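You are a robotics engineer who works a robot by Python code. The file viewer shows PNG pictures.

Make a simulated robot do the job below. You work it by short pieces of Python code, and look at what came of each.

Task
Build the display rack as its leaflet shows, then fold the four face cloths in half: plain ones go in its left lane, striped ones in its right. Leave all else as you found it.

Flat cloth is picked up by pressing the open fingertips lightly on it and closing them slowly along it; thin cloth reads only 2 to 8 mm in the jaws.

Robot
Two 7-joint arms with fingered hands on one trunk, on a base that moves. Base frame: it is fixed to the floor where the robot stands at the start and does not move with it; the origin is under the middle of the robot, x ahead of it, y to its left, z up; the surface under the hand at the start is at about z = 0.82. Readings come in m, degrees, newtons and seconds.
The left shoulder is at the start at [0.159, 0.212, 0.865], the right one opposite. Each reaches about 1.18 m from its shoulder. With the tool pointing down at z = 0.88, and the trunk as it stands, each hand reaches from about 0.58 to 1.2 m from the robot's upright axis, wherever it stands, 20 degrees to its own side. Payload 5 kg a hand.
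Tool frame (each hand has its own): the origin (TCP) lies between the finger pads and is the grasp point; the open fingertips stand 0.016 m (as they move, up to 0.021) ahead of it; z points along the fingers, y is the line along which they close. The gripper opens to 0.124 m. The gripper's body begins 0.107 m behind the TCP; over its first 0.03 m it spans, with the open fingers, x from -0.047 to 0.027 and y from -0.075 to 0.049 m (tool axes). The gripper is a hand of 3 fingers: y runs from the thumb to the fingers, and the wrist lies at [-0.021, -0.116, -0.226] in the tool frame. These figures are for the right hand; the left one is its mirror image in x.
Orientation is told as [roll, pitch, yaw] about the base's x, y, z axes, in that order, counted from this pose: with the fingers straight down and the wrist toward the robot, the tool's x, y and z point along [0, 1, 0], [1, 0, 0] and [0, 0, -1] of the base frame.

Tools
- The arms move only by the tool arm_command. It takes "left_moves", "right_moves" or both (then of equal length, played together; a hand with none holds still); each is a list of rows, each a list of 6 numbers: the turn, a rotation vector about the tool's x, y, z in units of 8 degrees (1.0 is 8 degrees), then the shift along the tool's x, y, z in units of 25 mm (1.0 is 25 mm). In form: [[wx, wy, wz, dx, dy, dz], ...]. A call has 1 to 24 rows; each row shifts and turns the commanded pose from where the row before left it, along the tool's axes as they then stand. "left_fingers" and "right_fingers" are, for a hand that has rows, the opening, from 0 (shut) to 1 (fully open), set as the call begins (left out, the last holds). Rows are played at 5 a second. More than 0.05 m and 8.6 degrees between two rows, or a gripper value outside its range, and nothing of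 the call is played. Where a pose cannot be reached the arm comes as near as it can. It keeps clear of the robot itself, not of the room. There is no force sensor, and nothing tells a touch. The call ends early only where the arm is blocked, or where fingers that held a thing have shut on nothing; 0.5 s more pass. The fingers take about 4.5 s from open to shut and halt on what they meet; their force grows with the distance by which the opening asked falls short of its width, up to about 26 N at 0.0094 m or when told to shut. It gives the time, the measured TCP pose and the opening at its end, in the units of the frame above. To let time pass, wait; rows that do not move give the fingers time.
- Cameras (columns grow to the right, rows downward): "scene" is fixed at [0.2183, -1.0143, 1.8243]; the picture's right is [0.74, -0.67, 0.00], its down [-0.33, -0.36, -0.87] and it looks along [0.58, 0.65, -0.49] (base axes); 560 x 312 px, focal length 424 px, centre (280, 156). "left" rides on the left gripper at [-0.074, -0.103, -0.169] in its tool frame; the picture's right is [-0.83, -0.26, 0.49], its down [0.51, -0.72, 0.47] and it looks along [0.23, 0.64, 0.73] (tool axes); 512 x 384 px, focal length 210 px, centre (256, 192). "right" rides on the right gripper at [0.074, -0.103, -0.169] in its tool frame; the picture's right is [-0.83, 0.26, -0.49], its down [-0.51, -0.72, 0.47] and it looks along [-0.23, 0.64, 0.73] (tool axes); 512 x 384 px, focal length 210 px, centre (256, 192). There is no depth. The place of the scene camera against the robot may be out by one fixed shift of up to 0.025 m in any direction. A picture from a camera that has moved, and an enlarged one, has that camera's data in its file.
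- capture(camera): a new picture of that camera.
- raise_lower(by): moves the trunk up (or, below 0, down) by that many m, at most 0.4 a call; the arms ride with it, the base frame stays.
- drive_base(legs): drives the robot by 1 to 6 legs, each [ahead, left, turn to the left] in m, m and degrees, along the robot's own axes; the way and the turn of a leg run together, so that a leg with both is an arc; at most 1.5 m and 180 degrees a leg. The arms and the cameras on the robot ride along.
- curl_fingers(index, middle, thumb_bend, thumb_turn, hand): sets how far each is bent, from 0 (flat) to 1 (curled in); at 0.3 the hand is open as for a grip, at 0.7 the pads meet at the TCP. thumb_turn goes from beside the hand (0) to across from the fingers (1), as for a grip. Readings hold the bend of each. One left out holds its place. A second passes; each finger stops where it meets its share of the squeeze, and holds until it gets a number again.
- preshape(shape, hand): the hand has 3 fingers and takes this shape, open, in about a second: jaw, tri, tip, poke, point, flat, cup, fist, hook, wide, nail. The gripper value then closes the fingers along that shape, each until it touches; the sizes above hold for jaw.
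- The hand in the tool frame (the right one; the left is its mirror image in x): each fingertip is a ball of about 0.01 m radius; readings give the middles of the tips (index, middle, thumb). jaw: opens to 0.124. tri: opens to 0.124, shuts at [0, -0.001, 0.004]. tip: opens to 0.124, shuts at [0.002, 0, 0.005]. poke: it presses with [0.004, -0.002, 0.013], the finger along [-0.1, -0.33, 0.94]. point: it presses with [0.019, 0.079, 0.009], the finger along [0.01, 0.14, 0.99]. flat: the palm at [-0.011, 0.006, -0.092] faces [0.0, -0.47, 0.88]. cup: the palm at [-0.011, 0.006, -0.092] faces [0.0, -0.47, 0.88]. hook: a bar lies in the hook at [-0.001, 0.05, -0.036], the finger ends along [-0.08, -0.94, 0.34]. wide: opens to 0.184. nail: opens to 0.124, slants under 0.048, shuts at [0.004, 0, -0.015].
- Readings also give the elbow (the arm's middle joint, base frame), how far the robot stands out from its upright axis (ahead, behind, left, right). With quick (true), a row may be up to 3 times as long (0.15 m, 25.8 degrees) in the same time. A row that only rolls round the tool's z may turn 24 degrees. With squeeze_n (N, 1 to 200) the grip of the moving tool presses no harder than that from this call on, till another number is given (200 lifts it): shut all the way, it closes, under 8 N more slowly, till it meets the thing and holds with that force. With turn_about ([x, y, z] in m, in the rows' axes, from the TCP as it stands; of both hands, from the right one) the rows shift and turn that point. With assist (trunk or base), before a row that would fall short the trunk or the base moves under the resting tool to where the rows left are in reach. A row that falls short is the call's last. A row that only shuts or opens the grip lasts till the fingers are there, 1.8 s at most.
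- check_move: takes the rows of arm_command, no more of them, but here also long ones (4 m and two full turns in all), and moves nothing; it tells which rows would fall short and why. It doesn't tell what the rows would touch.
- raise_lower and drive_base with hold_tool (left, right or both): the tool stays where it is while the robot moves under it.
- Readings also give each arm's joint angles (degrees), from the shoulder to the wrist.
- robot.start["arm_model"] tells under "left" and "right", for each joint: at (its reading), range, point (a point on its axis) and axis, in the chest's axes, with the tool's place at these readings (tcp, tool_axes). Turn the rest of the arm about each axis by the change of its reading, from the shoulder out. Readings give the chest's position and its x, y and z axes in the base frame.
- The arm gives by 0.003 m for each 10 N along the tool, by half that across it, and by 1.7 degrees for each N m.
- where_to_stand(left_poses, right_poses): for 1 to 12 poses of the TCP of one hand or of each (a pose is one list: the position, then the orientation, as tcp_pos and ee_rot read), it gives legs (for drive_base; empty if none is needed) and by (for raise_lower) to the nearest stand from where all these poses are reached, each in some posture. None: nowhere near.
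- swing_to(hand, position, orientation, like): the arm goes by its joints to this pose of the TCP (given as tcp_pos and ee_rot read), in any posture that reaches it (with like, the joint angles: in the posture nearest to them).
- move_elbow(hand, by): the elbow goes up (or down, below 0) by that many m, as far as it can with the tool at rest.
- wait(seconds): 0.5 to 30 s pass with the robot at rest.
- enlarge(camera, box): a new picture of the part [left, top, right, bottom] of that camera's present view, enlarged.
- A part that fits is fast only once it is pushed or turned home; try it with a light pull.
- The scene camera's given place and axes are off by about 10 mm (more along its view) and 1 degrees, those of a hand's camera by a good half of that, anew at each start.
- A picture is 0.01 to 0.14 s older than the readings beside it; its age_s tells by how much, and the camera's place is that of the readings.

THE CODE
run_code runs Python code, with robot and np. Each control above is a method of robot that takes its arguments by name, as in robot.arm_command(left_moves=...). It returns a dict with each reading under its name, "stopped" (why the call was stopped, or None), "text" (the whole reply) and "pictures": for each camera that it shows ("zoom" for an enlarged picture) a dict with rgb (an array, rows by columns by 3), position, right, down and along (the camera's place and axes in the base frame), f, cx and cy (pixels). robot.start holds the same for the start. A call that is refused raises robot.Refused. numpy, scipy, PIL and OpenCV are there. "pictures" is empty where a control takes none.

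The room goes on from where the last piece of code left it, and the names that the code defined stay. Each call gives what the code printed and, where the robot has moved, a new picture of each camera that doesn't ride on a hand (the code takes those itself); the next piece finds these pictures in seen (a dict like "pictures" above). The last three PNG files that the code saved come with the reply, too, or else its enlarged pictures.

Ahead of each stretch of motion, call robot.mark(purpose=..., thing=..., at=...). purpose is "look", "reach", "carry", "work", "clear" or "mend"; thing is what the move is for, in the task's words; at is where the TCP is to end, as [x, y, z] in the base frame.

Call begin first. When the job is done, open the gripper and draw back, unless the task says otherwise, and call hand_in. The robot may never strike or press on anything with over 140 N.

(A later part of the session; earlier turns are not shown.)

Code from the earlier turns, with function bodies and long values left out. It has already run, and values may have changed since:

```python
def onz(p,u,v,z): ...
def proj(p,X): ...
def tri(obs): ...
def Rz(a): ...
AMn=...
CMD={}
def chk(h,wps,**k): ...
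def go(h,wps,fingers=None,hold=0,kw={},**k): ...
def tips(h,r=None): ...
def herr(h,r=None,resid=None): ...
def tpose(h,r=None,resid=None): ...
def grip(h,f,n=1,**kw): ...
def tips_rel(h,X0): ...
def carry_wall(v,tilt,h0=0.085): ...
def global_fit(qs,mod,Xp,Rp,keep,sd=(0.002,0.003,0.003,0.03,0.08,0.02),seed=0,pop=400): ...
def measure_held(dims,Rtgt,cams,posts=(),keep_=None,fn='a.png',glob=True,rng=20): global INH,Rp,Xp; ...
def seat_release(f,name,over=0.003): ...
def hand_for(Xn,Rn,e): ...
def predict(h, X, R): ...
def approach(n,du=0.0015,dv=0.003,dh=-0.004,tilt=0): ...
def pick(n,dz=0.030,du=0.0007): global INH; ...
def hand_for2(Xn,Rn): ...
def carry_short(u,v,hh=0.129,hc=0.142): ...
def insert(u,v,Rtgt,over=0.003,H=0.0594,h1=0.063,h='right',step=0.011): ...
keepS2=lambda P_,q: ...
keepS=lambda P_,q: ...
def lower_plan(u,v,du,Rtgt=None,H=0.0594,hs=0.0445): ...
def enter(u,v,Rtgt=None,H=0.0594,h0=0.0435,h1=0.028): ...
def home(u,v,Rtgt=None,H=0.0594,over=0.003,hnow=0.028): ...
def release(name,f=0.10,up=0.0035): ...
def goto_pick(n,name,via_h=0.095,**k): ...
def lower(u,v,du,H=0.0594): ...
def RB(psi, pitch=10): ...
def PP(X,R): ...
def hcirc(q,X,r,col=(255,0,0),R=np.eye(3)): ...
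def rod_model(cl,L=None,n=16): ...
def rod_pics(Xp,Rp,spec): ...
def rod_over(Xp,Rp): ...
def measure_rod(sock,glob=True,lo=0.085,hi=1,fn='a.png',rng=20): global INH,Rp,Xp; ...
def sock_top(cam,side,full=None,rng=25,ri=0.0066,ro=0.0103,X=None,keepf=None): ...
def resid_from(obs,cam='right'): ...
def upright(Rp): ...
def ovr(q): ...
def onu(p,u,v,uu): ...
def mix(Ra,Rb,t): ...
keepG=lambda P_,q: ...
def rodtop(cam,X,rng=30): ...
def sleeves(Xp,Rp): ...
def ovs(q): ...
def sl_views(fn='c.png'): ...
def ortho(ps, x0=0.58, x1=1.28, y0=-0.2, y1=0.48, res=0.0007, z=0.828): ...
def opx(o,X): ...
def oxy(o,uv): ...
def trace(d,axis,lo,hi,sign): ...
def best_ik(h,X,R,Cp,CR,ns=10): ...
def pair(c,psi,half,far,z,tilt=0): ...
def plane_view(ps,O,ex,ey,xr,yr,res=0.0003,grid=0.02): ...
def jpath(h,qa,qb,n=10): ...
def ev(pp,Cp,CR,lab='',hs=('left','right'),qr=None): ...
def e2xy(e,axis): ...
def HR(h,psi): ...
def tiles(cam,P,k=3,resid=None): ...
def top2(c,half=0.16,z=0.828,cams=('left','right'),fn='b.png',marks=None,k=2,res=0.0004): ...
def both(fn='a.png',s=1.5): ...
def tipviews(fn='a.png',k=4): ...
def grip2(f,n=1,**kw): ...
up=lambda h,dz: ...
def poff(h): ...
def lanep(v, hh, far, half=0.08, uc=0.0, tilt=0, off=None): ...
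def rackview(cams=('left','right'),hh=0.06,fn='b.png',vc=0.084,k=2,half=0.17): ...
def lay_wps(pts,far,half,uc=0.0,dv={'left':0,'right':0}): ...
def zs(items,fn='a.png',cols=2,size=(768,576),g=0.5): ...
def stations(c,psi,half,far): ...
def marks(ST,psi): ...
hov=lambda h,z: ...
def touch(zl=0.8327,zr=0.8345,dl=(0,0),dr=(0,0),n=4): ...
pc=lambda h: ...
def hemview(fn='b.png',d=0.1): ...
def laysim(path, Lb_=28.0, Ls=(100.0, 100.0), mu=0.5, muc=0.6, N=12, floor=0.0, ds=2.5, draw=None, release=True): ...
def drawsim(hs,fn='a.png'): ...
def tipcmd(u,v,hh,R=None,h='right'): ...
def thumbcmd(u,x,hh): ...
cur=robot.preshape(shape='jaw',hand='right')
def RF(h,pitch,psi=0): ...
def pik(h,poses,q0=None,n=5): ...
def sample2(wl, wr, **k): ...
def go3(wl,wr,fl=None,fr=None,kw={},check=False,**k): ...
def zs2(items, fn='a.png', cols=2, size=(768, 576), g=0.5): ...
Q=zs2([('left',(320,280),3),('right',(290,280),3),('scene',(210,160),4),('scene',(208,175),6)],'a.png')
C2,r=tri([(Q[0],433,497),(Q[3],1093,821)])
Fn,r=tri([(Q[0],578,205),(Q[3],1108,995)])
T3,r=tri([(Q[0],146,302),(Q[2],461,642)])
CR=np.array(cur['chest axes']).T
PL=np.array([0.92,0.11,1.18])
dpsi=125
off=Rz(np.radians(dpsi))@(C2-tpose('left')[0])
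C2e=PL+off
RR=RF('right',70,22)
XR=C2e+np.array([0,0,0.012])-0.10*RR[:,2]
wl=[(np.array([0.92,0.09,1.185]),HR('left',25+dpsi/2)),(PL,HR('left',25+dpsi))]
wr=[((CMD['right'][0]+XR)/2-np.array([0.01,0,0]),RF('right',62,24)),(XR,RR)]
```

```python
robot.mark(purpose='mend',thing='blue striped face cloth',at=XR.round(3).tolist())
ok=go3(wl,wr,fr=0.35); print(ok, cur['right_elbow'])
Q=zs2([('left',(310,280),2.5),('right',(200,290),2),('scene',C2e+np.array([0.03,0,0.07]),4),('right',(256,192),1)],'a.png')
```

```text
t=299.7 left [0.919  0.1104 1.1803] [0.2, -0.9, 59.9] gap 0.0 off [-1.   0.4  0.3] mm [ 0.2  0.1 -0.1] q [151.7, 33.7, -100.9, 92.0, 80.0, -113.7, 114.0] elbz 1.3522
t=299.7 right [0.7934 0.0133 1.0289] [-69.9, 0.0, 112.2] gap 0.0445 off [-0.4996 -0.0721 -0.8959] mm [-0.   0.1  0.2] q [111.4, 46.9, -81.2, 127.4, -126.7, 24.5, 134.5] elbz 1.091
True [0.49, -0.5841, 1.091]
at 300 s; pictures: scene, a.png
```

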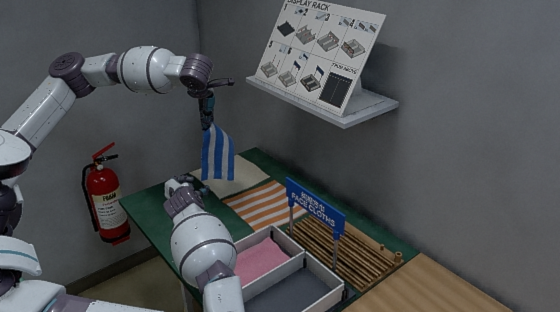

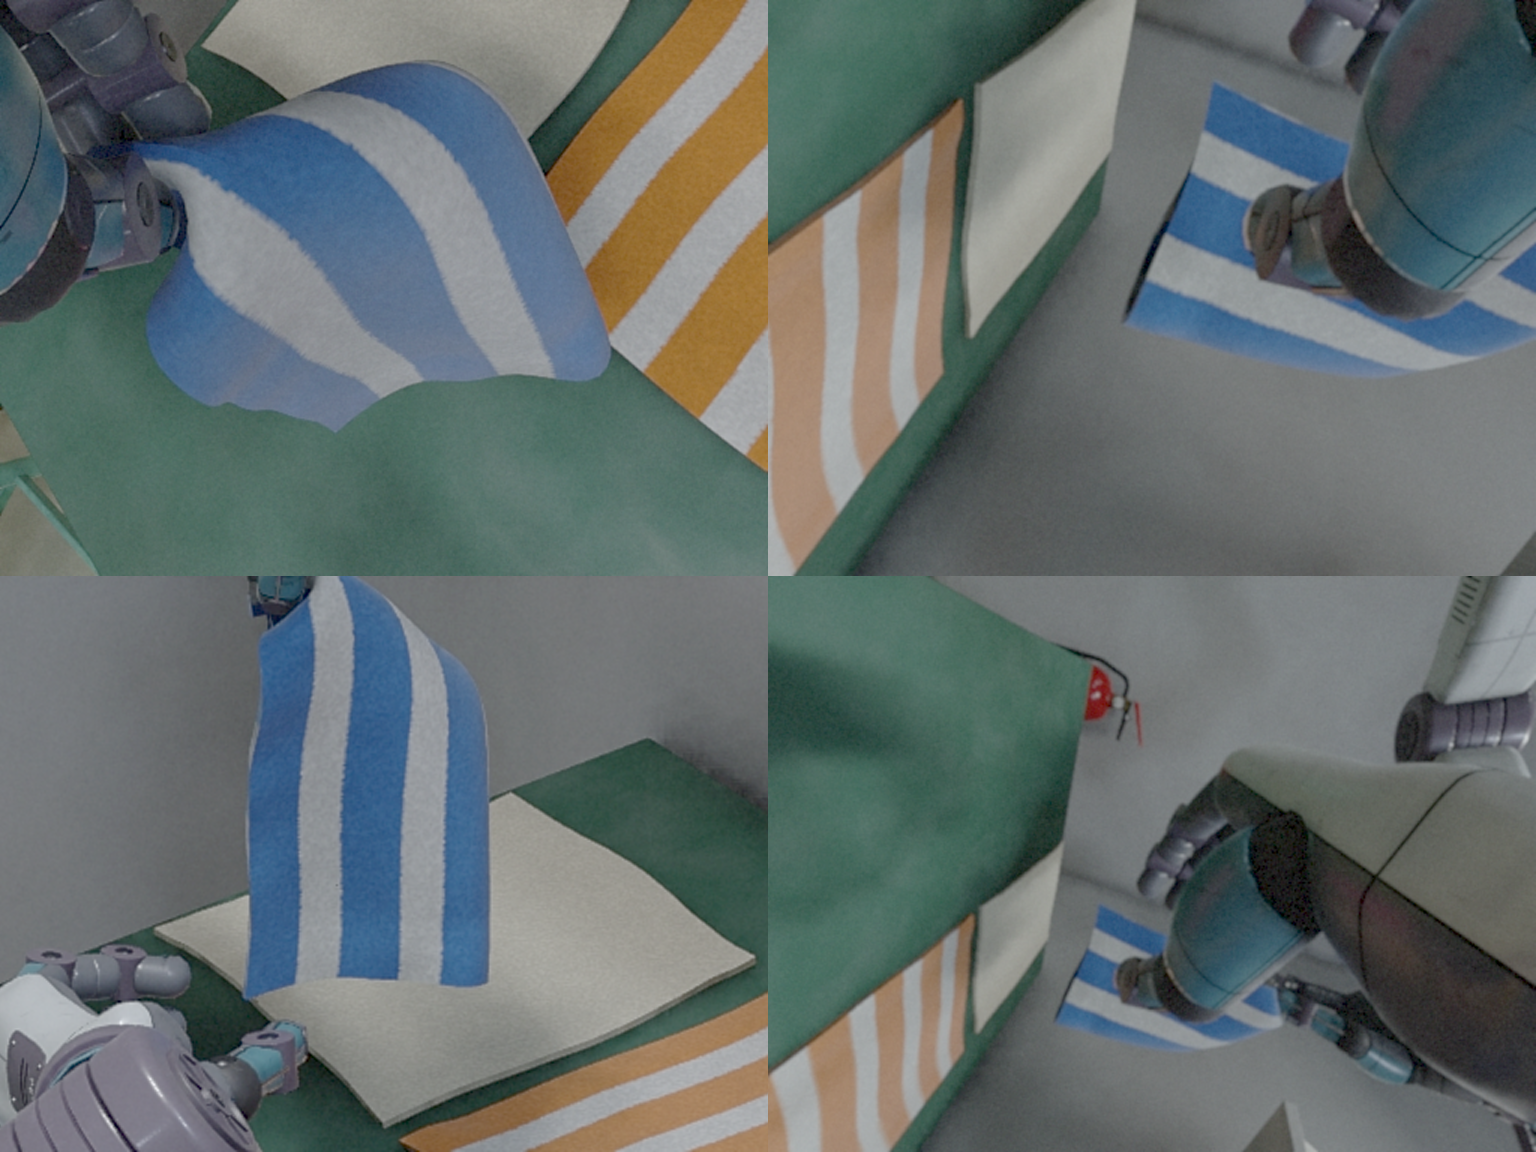

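```python
C2,r=tri([(Q[0],336,432),(Q[1],1215,84),(Q[2],246,998)]); print(C2.round(4),r)
Fn,r=tri([(Q[0],606,365),(Q[1],1125,322),(Q[2],487,982)]); print(Fn.round(4),r)
Q=zs2([('left',C2+np.array([0,0,0.03]),6),('right',C2+np.array([0,0,0.015]),6),('scene',C2+np.array([0.0,0,0.04]),8),('right',(C2+Fn)/2,5)],'a.png')
```

```text
[0.854  0.0958 0.9831] [0.002452429528739451, 0.0006355939540670699, 0.0018629799781170455]
[0.9441 0.0279 0.9821] [0.004563680381390628, 0.0017026484555704871, 0.004596657691670491]
at 301 s; pictures: a.png
```

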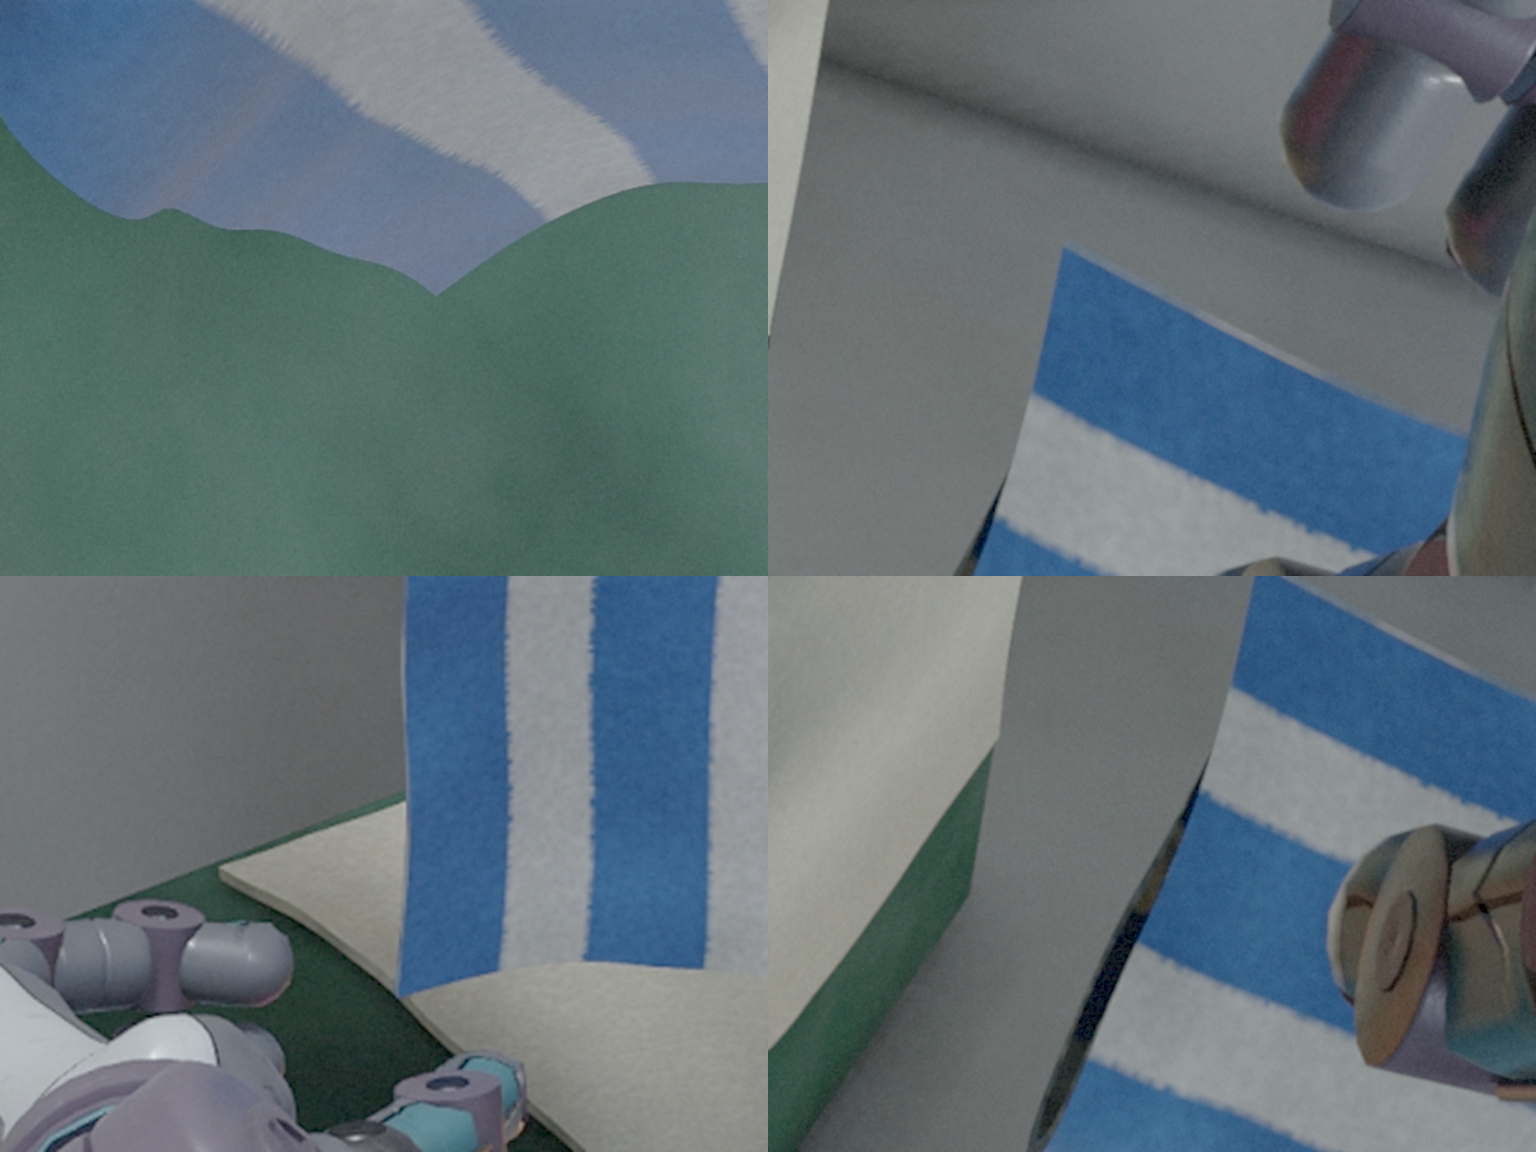

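```python
C2,r=tri([(Q[0],436,295),(Q[1],1063,246),(Q[2],400,996)]); print(C2.round(4),r)
a,r=tri([(Q[0],549,220),(Q[1],1033,393),(Q[2],498,971)]); print(a.round(4),r)
b,r=tri([(Q[0],657,182),(Q[1],995,516),(Q[2],584,960)]); print(b.round(4),r)
print(np.degrees(np.arctan2(*(a-C2)[[1,0]])),np.degrees(np.arctan2(*(b-a)[[1,0]])))
Cp=np.array(cur['chest position']); CR=np.array(cur['chest axes']).T
for pitch,ps_ in ((60,0),(50,-10),(50,-20),(40,-20),(40,-30),(30,-30)):
    print(pitch,ps_); R_=RF('right',pitch,ps_); pik('right',[(C2-0.05*R_[:,2],R_),(C2,R_)])
```

```text
[0.8537 0.0972 0.9833] [0.001528829892004492, 0.0013050140707854298, 0.002188848132718168]
[0.8762 0.0878 0.9854] [0.0011766686569218202, 0.0009200600836830513, 0.0016324371558791185]
[0.8932 0.0765 0.9862] [0.0013799521715606665, 0.0011189182500315415, 0.0019736693132344526]
-22.779053522044087 -33.49497985238803
60 0
right [0.81  0.097 1.008] e0 m11@5 [79, 12, -48, 125, -153, 75, 136] [ 0.53 -0.34  0.85]
right [0.854 0.097 0.983] e0 m11@5 [78, 12, -47, 118, -153, 70, 132] [ 0.52 -0.33  0.84]
50 -10
right [0.816 0.104 1.015] e0 m11@5 [86, 9, -51, 120, -153, 86, 151] [ 0.57 -0.31  0.89]
right [0.854 0.097 0.983] e0 m10@5 [84, 10, -50, 116, -154, 80, 147] [ 0.56 -0.32  0.88]
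50 -20
right [0.818 0.11  1.015] e0 m2@5 [89, 6, -55, 119, -162, 92, 160] [ 0.58 -0.29  0.91]
right [0.854 0.097 0.983] e0 m2@5 [86, 8, -54, 115, -162, 86, 157] [ 0.57 -0.31  0.89]
40 -20
right [0.824 0.108 1.022] e0 m11@5 [89, 4, -49, 115, -153, 95, 161] [ 0.59 -0.27  0.91]
right [0.854 0.097 0.983] e0 m10@5 [86, 6, -49, 112, -154, 89, 158] [ 0.57 -0.29  0.89]
40 -30
right [0.826 0.113 1.022] e0 m4@7 [90, 1, -52, 113, -160, 100, 168] [ 0.59 -0.25  0.92]
right [0.854 0.097 0.983] e0 m3@5 [87, 4, -52, 111, -161, 95, 166] [ 0.58 -0.27  0.9 ]
30 -30
right [0.832 0.11  1.027] e0 m4@7 [90, -1, -45, 109, -153, 102, 168] [ 0.59 -0.24  0.92]
right [0.854 0.097 0.983] e0 m6@7 [86, 1, -45, 108, -155, 97, 166] [ 0.58 -0.25  0.89]
at 301 s; pictures: none, as the robot has not moved
```

```python
robot.mark(purpose='mend',thing='blue striped face cloth',at=[0.866,0.092,0.993])
cur=robot.preshape(shape='tip',hand='right'); print(cur['right_fingertips'],cur['right_bend'],cur['right_finger_gap'])
RR=RF('right',62,18)
PIN=C2+0.014*(a-C2)/np.linalg.norm(a-C2)+np.array([0,0,0.009]); print(PIN)
XG=PIN-RR@np.array([0.002,0,0.005])-herr('right')[1][:3]; print(XG)
chk('right',[(XG-0.045*RR[:,2],RR),(XG,RR)])
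```

```text
[[0.0008, 0.07, 0.0032], [-0.0123, -0.0039, -0.0544], [-0.0002, -0.0711, 0.0031]] [0.3, 0.92, 0.31, 0.97] 0.1232
[0.8666 0.0918 0.9935]
[0.8633 0.09   0.9953]
4 rows; every row is in reach
right fingertips at the last pose, as now bent (base frame): [[0.843, 0.158, 0.993], [0.825, 0.073, 1.032], [0.888, 0.023, 0.993]]
at 302 s; pictures: scene
```

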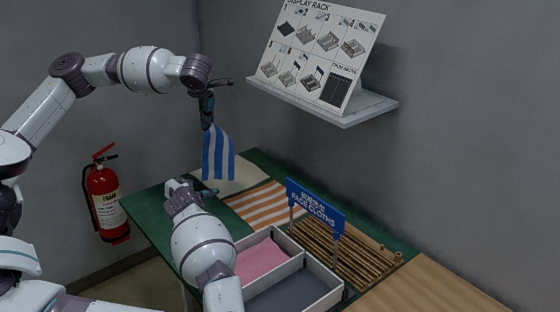

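```python
go('right',[(XG-0.045*RR[:,2],RR),(XG,RR)],fingers=0.3,step=0.02,hold=6)
print(cur['right_elbow'], tips('right')+herr('right')[1][:3])
Q=zs2([('left',PIN,5),('right',PIN,4),('scene',PIN+np.array([0.0,0,0.02]),8),('right',PIN,1.5)],'a.png')
```

```text
t=305.2 right [0.8634 0.0899 0.9951] [-62.3, 0.0, 108.3] gap 0.0382 off [ 0.0642 -0.1111 -0.1522] mm [ 0.1 -0.3  0.3] q [112.1, 32.6, -82.2, 114.1, -126.5, 31.5, 139.0] elbz 1.081
[0.569, -0.4939, 1.081] [[0.8586 0.1181 0.9946]
 [0.8218 0.0725 1.0351]
 [0.875  0.0637 0.9967]]
at 305 s; pictures: scene, a.png
```

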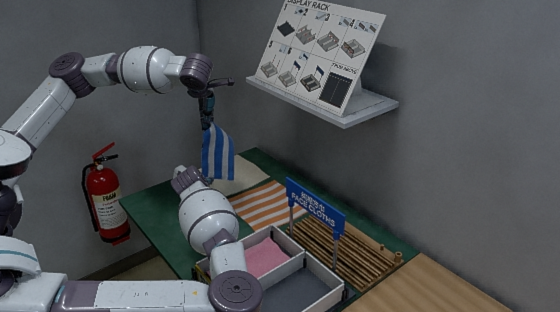

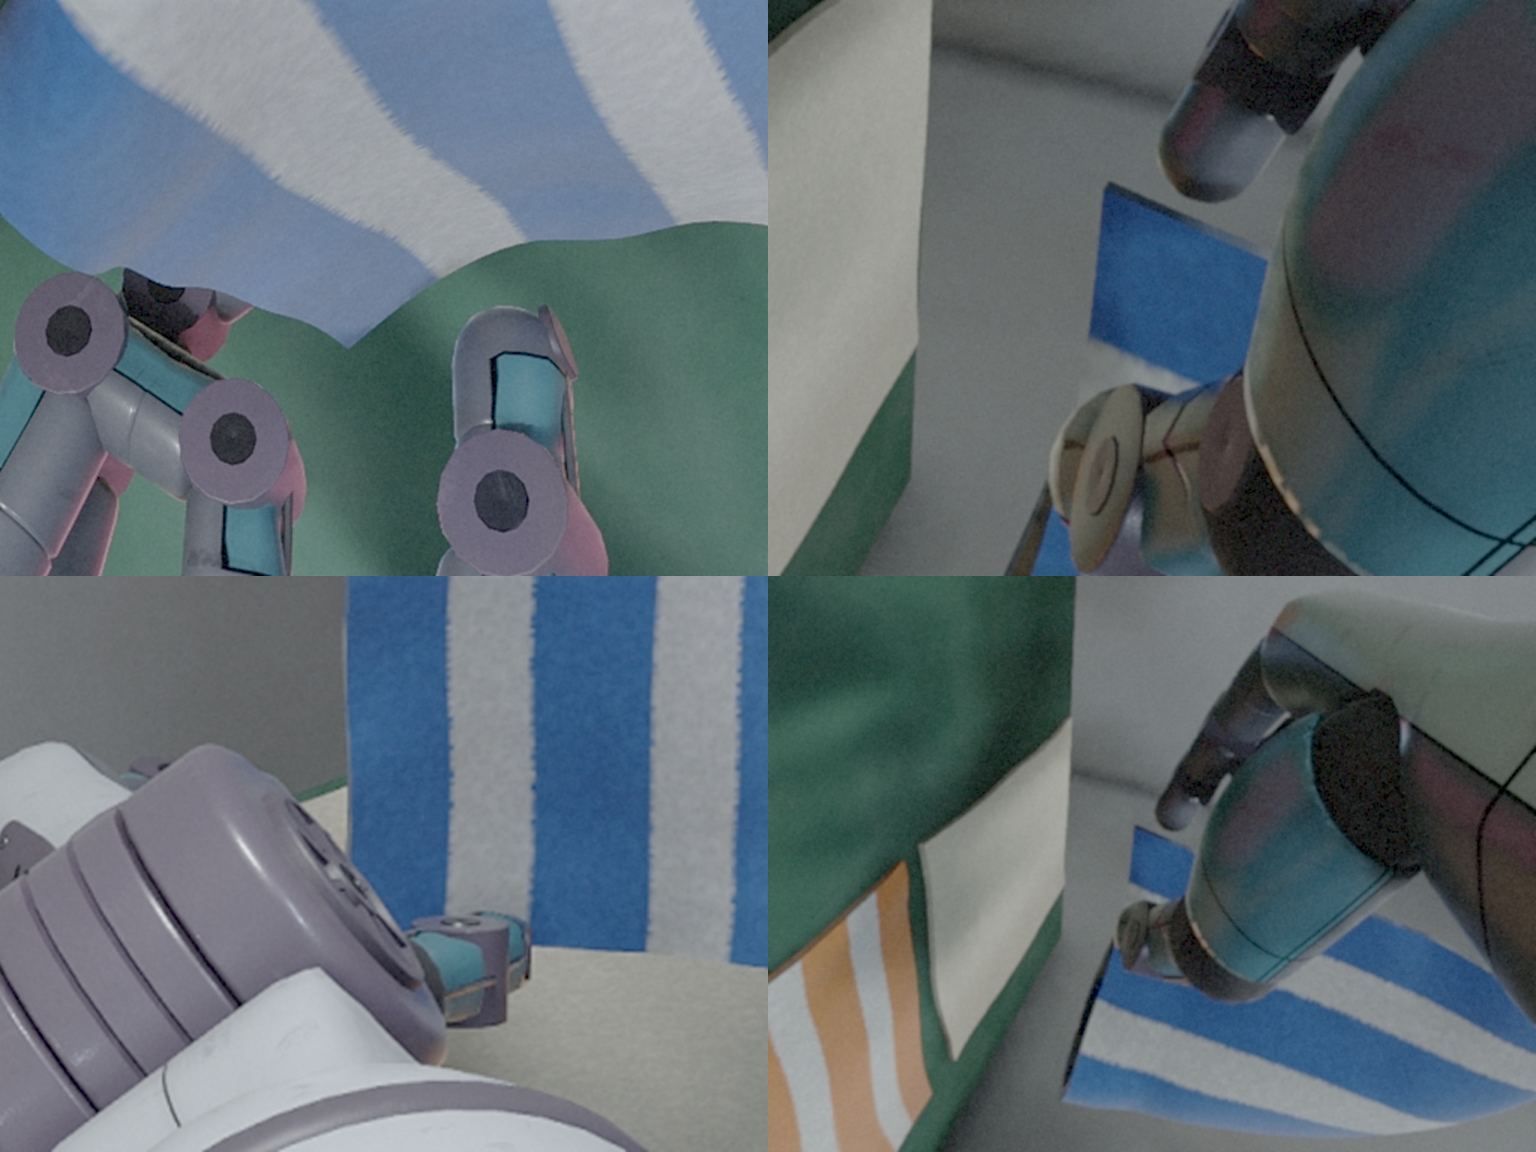

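```python
go('right',[(XG+0.004*RF('right',90,10)[:,2],RR)],fingers=0.0,n=2,hold=1)
grip('right',0.0,n=1)
Q=zs2([('left',PIN,5),('right',PIN,4),('scene',PIN+np.array([0.0,0,0.02]),6),('right',PIN,1.5)],'a.png')
```

```text
t=306.4 right [0.8674 0.0902 0.9952] [-62.3, 0.1, 108.3] gap 0.0225 off [ 0.125  -0.5057 -0.0522] mm [-0.  -0.3  0.3] q [112.2, 32.4, -82.2, 113.5, -126.0, 31.2, 138.4] elbz 1.0819
t=307.1 right [0.8673 0.0902 0.9951] [-62.3, 0.0, 108.3] gap 0.0047 off [ 0.025  -0.5057 -0.1522] mm [ 0.1 -0.3  0.3] q [112.2, 32.4, -82.2, 113.5, -126.0, 31.2, 138.4] elbz 1.0819
[[0.0027, 0.011, 0.0062], [-0.0121, -0.0042, -0.0574], [0.0003, -0.014, 0.0036]]
at 308 s; pictures: scene, a.png
```

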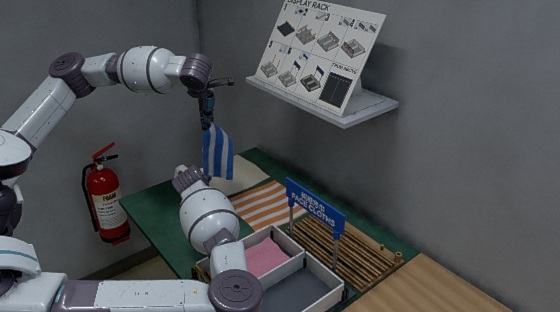

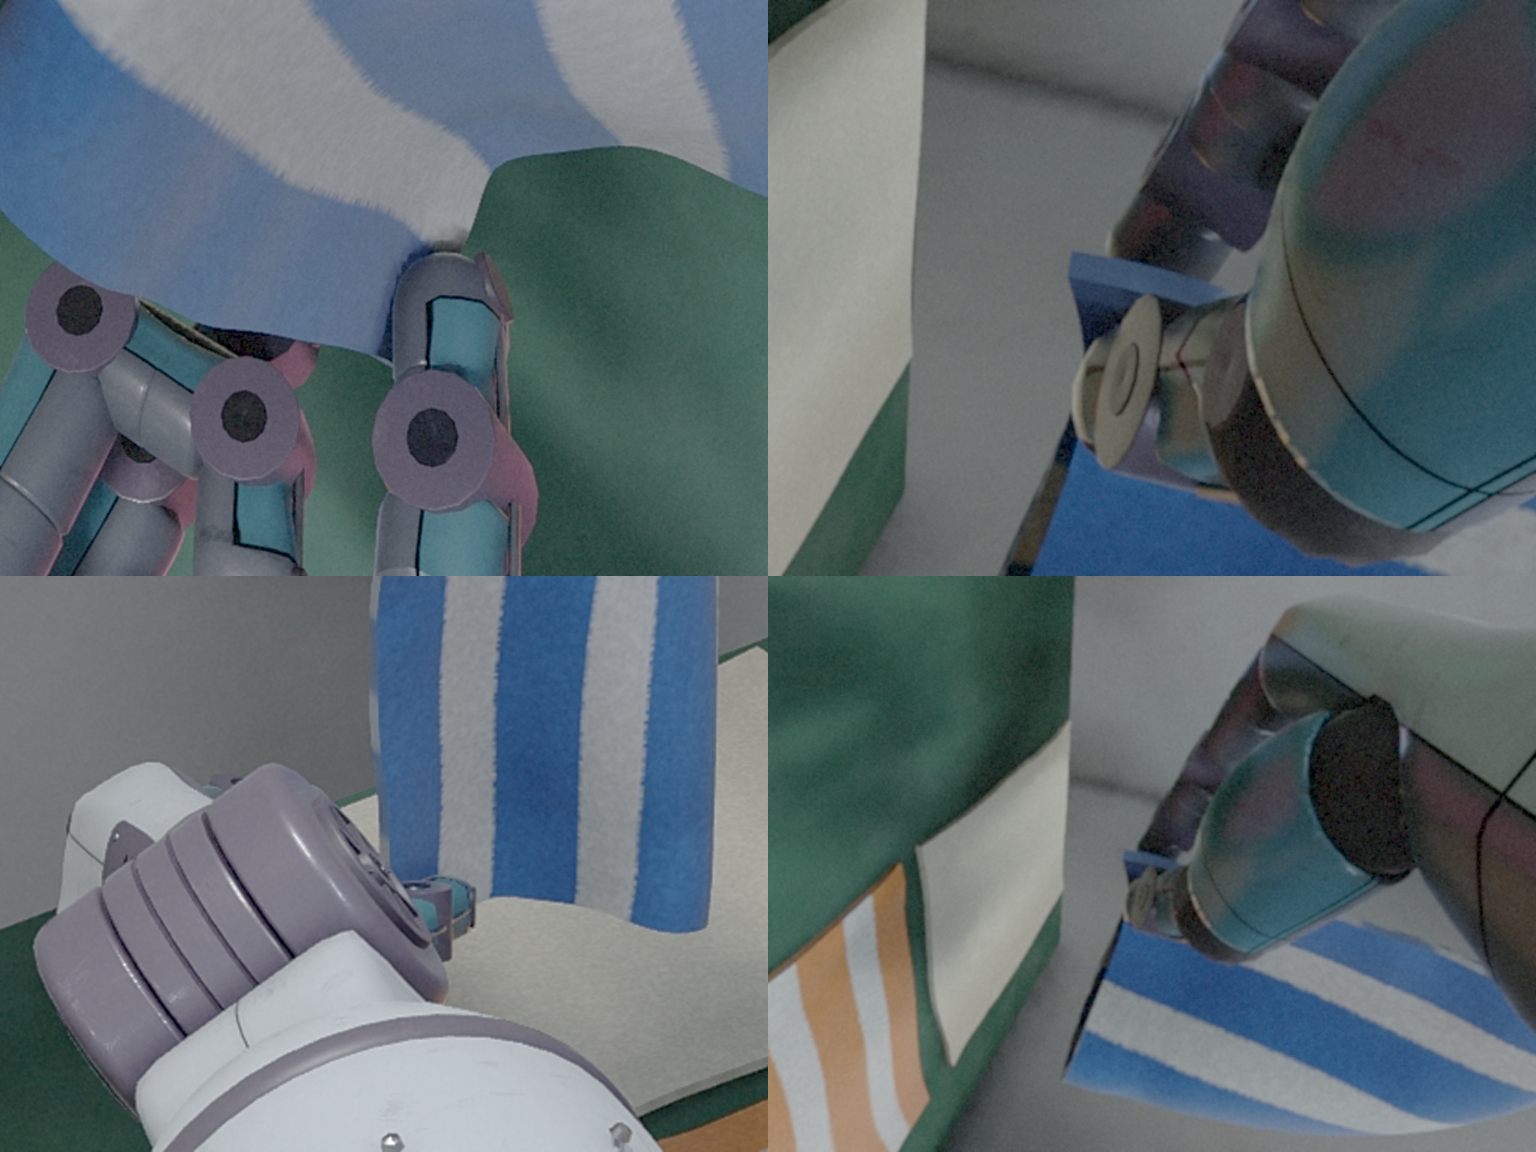

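```python
wl=[(np.array([0.925,0.15,1.165]),HR('left',135)),(np.array([0.92,0.195,1.13]),HR('left',115))]
wr=[(np.array([0.835,0.05,1.075]),RF('right',55,25)),(np.array([0.84,0.05,1.19]),RF('right',40,35))]
ps=sample2(wl,wr,step=0.025); print([round(float(np.linalg.norm(a_[0]-b_[0])),3) for a_,b_ in zip(ps['left'],ps['right'])])
go3(wl,wr,check=True,step=0.025)
pik('right',wr); pik('left',wl+[(np.array([0.85,0.30,1.12]),RF('left',20,50)),(np.array([0.76,0.28,1.03]),RF('left',58,-35))])
```

```text
[0.188, 0.177, 0.166, 0.159, 0.154, 0.151, 0.149, 0.152, 0.161, 0.171, 0.176]
11 every row is in reach
left fingertips at the last pose, as now bent (base frame): [[0.925, 0.189, 1.127], [0.92, 0.212, 1.125], [0.9, 0.196, 1.128]]
right fingertips at the last pose, as now bent (base frame): [[0.836, 0.058, 1.183], [0.819, 0.03, 1.241], [0.85, 0.04, 1.186]]
right [0.835 0.05  1.075] e0 m30@4 [113, 36, -70, 114, -96, 44, 117] [ 0.55 -0.52  1.1 ]
right [0.84 0.05 1.19] e0 m46@1 [124, 27, -65, 96, -68, 66, 106] [ 0.6  -0.46  1.18]
left [0.925 0.15  1.165] e0 m10@6 [151, 41, -101, 98, 75, -105, 100] [0.59 0.45 1.33]
left [0.92  0.195 1.13 ] e0 m19@6 [141, 53, -89, 105, 67, -96, 79] [0.56 0.52 1.26]
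left [0.85 0.3  1.12] e0 m28@4 [126, 73, -70, 116, 79, -76, 2] [0.44 0.63 1.18]
left [0.76 0.28 1.03] e0 m17@5 [115, 93, -81, 118, 147, -51, -136] [0.28 0.67 1.16]
at 308 s; pictures: scene
```

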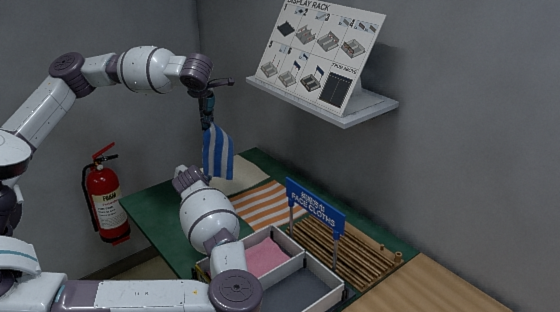

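```python
robot.mark(purpose='mend',thing='blue striped face cloth',at=[0.84,0.05,1.19])
go3(wl,wr,step=0.025)
cc=np.array([0.88,0.12,1.08])
Q=zs2([('left',(256,192),1),('right',(256,192),1),('scene',cc,3),('left',(300,270),2.5)],'a.png')
```

```text
t=310.4 left [0.919  0.1951 1.1309] [-0.1, -0.9, 24.9] gap 0.0 off [-1.   0.1  0.9] mm [-0.  -0.1 -0.1] q [150.9, 52.1, -101.9, 105.6, 71.7, -90.4, 81.4] elbz 1.2992
t=310.4 right [0.8397 0.0493 1.1902] [-40.2, 0.2, 125.1] gap 0.0 off [-0.3 -0.7  0.2] mm [-0.  -0.3  0.1] q [131.2, 29.6, -74.2, 96.2, -60.8, 60.0, 102.1] elbz 1.227
at 311 s; pictures: scene, a.png
```

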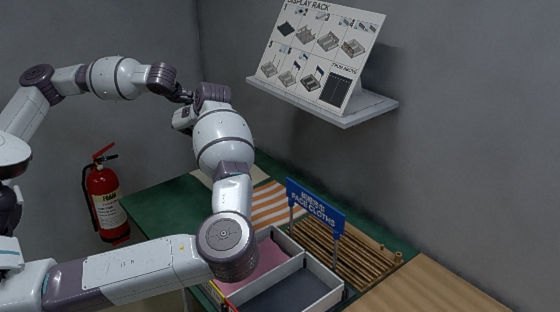

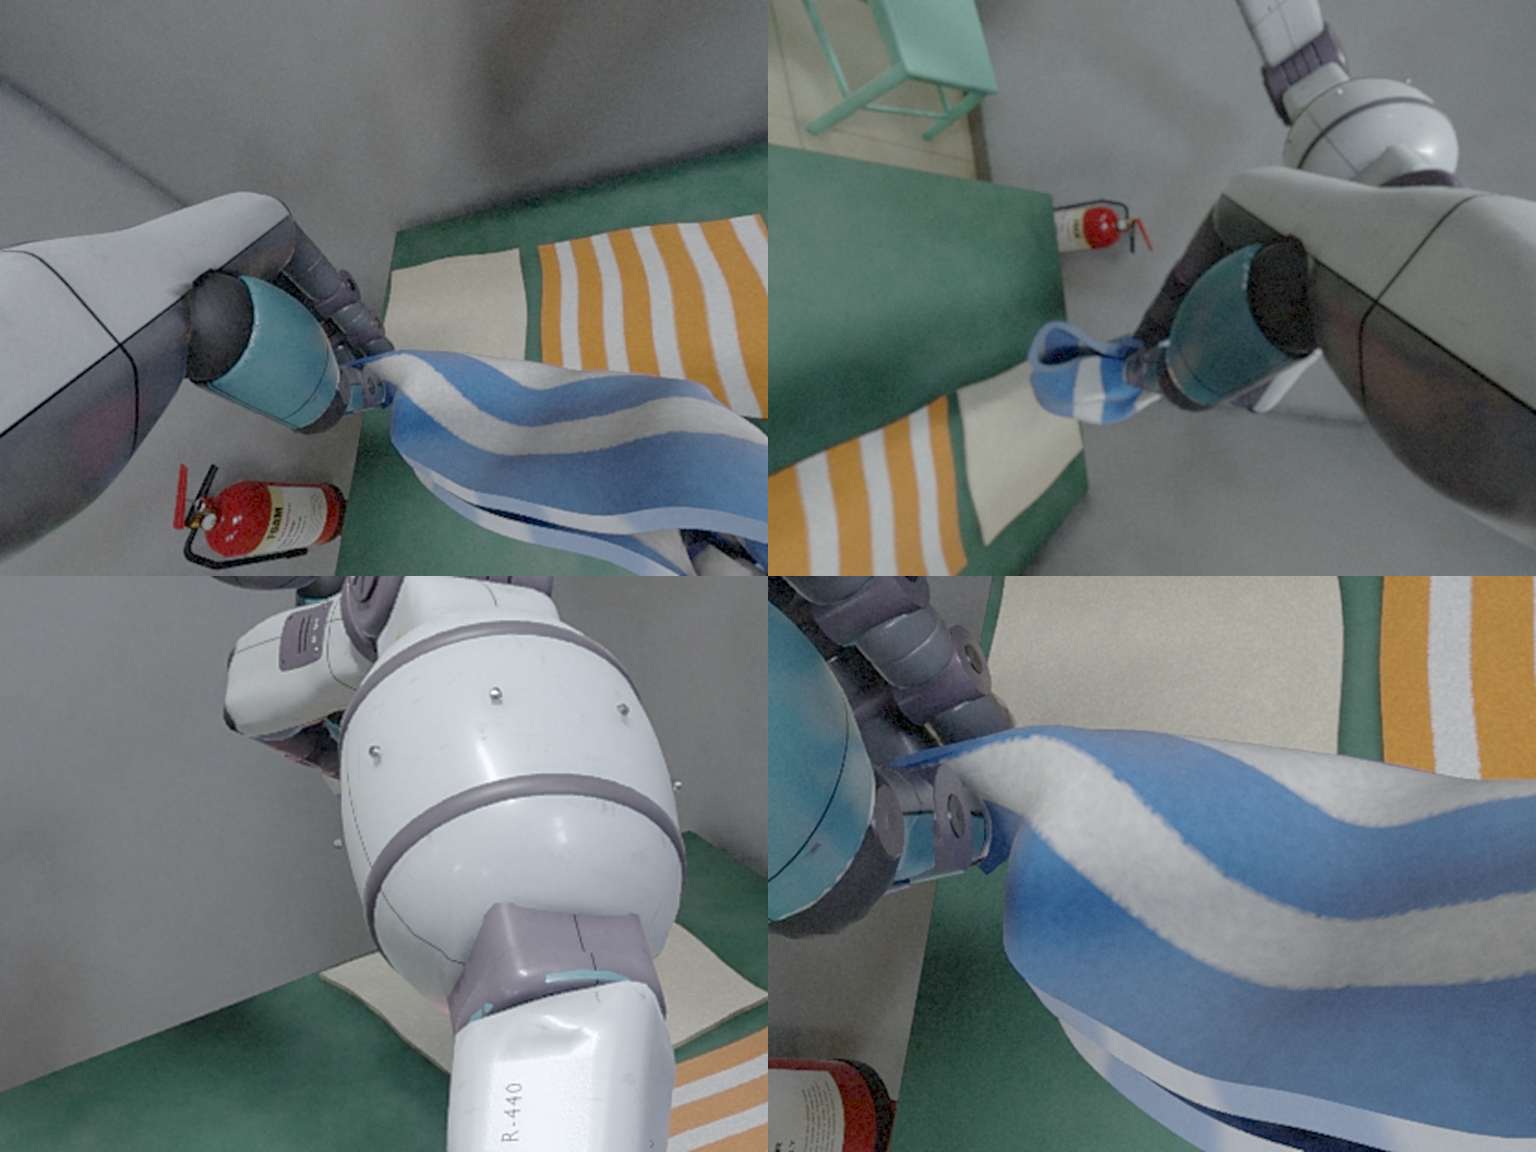

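```python
print(cur['right_fingertips'],cur['right_bend'])
Q=zs2([('right',(225,245),5),('left',(430,340),3),('right',(300,260),2.5),('left',(470,360),6)],'a.png',g=0.45)
```

```text
[[0.003, 0.0067, 0.0056], [-0.0117, -0.0035, -0.071], [-0.0008, -0.0129, 0.0044]] [0.67, 1.0, 0.7, 1.0]
at 311 s; pictures: a.png
```

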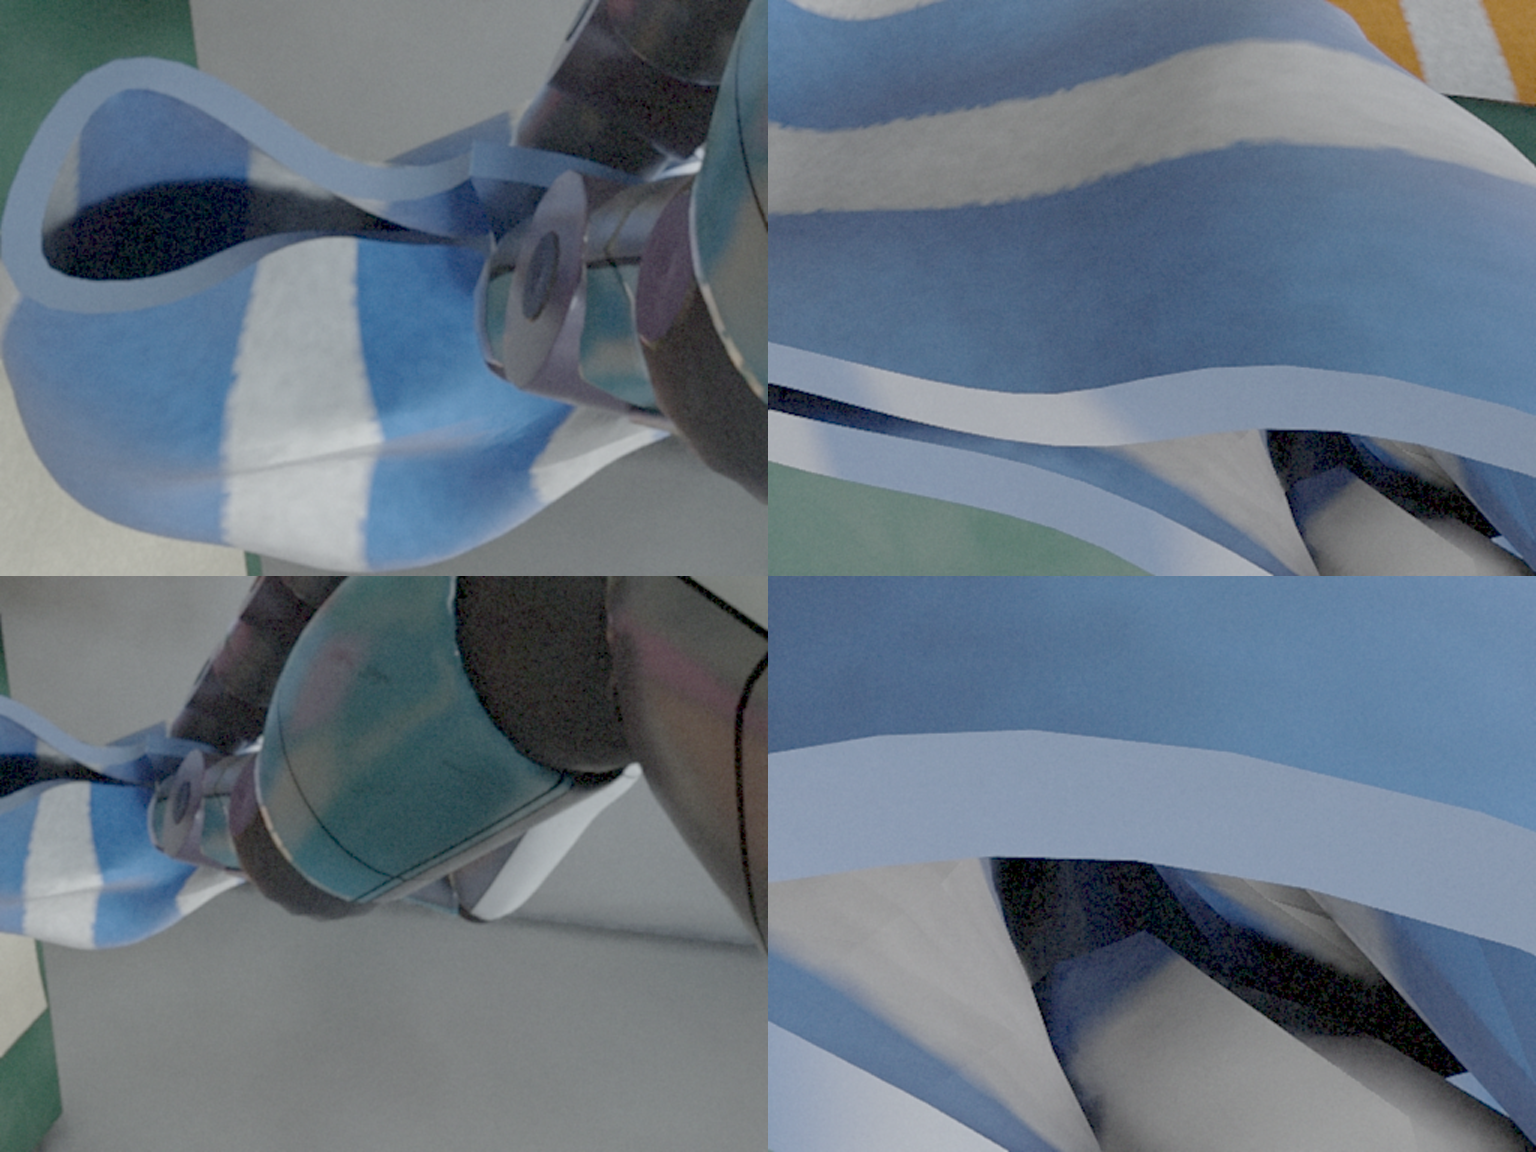

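```python
RL=RF('left',60,-55); XL=np.array([0.84,0.05,1.0])-0.19*RL[:,2]; print(XL)
w=[(np.array([0.925,0.23,1.15]),HR('left',108)),(np.array([0.87,0.30,1.15]),RF('left',15,45)),(np.array([0.78,0.26,1.12]),RF('left',40,-20)),(XL,RL)]
pik('left',w); chk('left',w,step=0.04)
```

```text
[0.7456 0.1848 1.095 ]
left [0.925 0.23  1.15 ] e0 m21@6 [139, 56, -84, 104, 68, -94, 68] [0.54 0.54 1.24]
left [0.87 0.3  1.15] e0 m37@4 [126, 70, -67, 107, 87, -77, -6] [0.46 0.61 1.18]
left [0.78 0.26 1.12] e0 m27@4 [108, 83, -54, 117, 123, -64, -85] [0.36 0.66 1.15]
left [0.746 0.185 1.095] e0 m27@5 [70, 70, -18, 115, 137, -74, -123] [0.4  0.63 1.04]
28 rows; every row is in reach
left fingertips at the last pose, as now bent (base frame): [[0.741, 0.183, 1.087], [0.746, 0.171, 1.106], [0.761, 0.189, 1.1]]
at 311 s; pictures: scene
```

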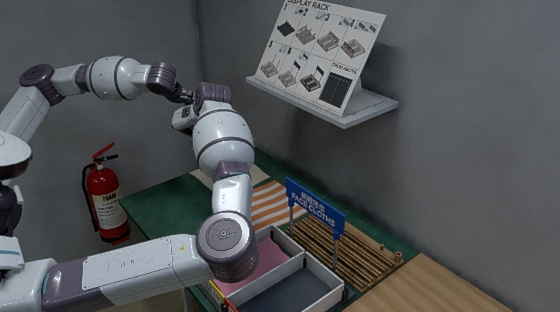

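```python
robot.mark(purpose='mend',thing='blue striped face cloth',at=XL.round(3).tolist())
grip('left',0.4,n=1)
go('left',w,step=0.04)
cc=np.array([0.85,0.06,1.02])
Q=zs2([('left',(256,192),1),('right',(256,192),1),('left',cc,2),('right',(200,280),2.2)],'a.png')
```

```text
t=311.9 left [0.919  0.1953 1.1308] [-0.1, -0.9, 24.9] gap 0.05 off [-1.   0.3  0.8] mm [-0.  -0.1 -0.1] q [150.9, 52.1, -101.8, 105.6, 71.7, -90.4, 81.4] elbz 1.2992
[[-0.0077, 0.0343, 0.0046], [0.0159, 0.0356, 0.0051], [0.0004, -0.0358, 0.0035]]
t=318.6 left [0.7443 0.1846 1.0964] [60.2, 0.0, -145.1] gap 0.0503 off [-1.321  -0.1872  1.4   ] mm [-0.2 -0.1 -0.1] q [127.9, 81.9, -86.6, 114.9, 153.5, -63.5, -139.1] elbz 1.1669
at 319 s; pictures: scene, a.png
```

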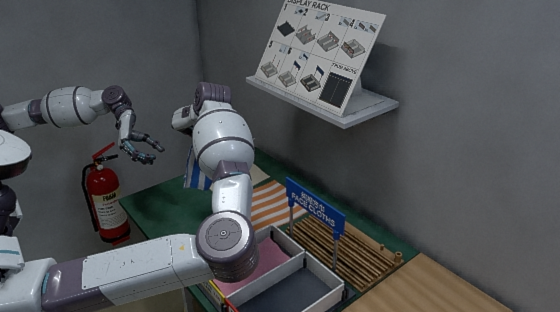

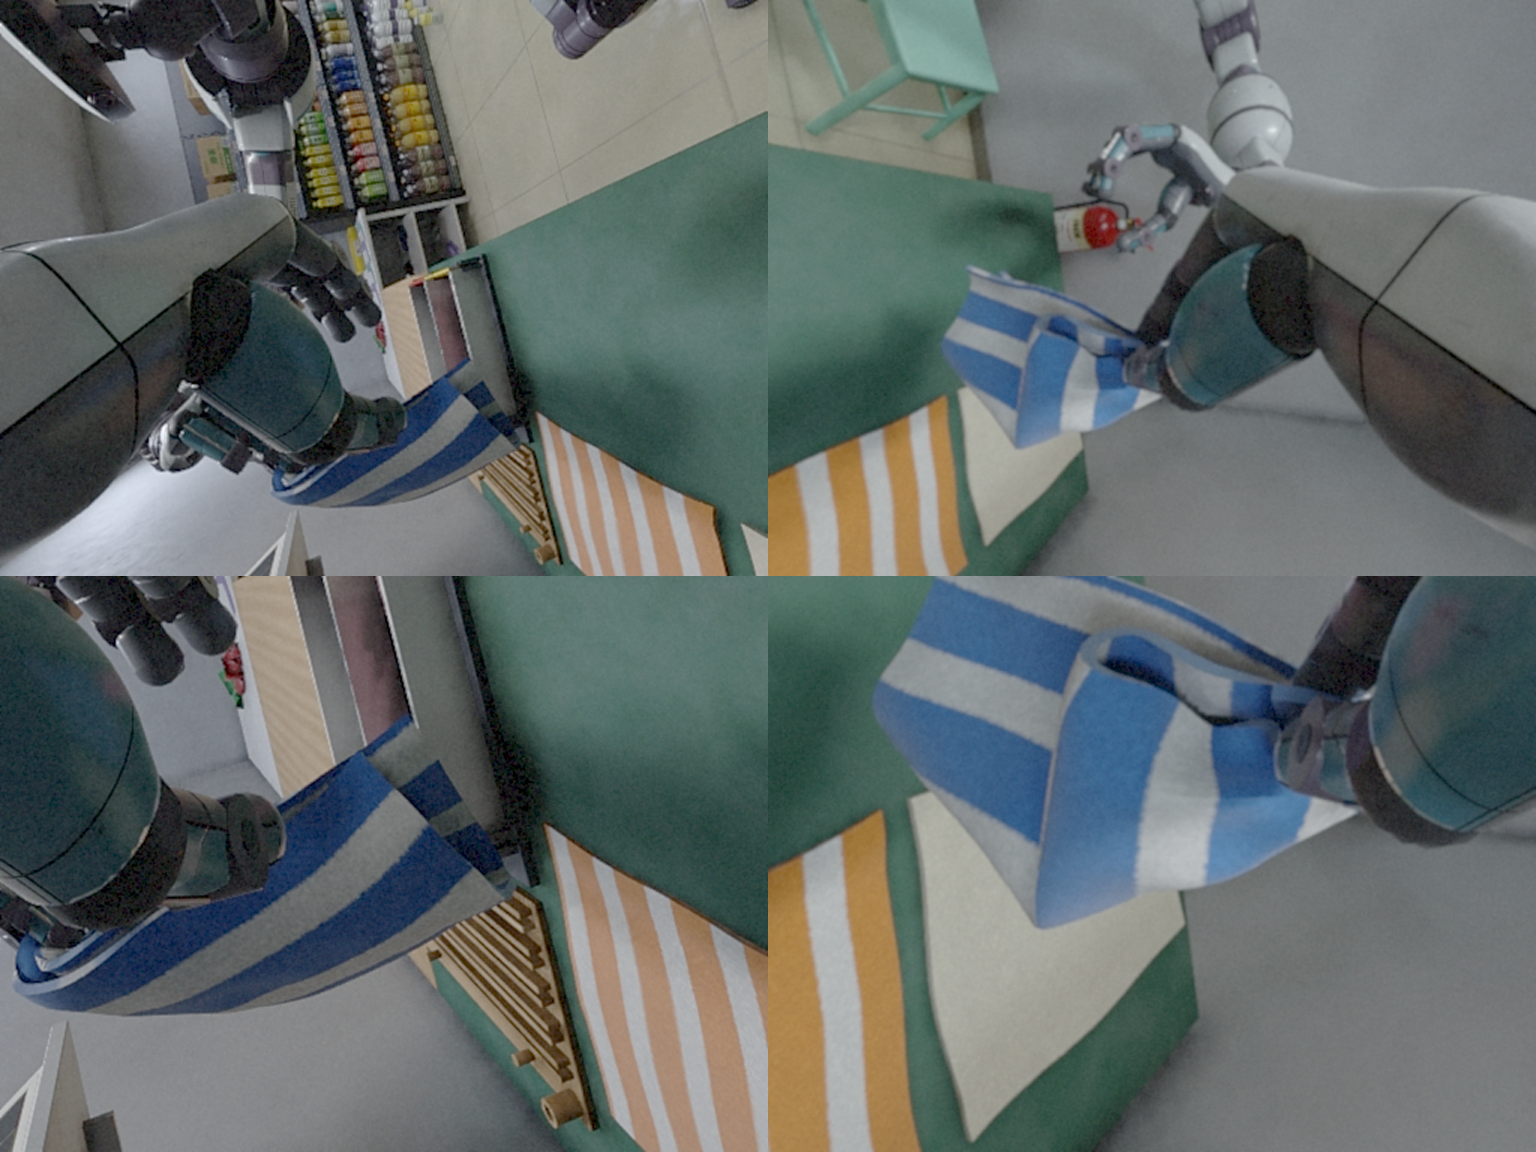

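```python
Q=zs2([('left',(320,268),5),('left',(195,318),6),('right',(150,205),4),('scene',(197,172),8)],'a.png',g=0.4)
```

```text
at 319 s; pictures: a.png
```

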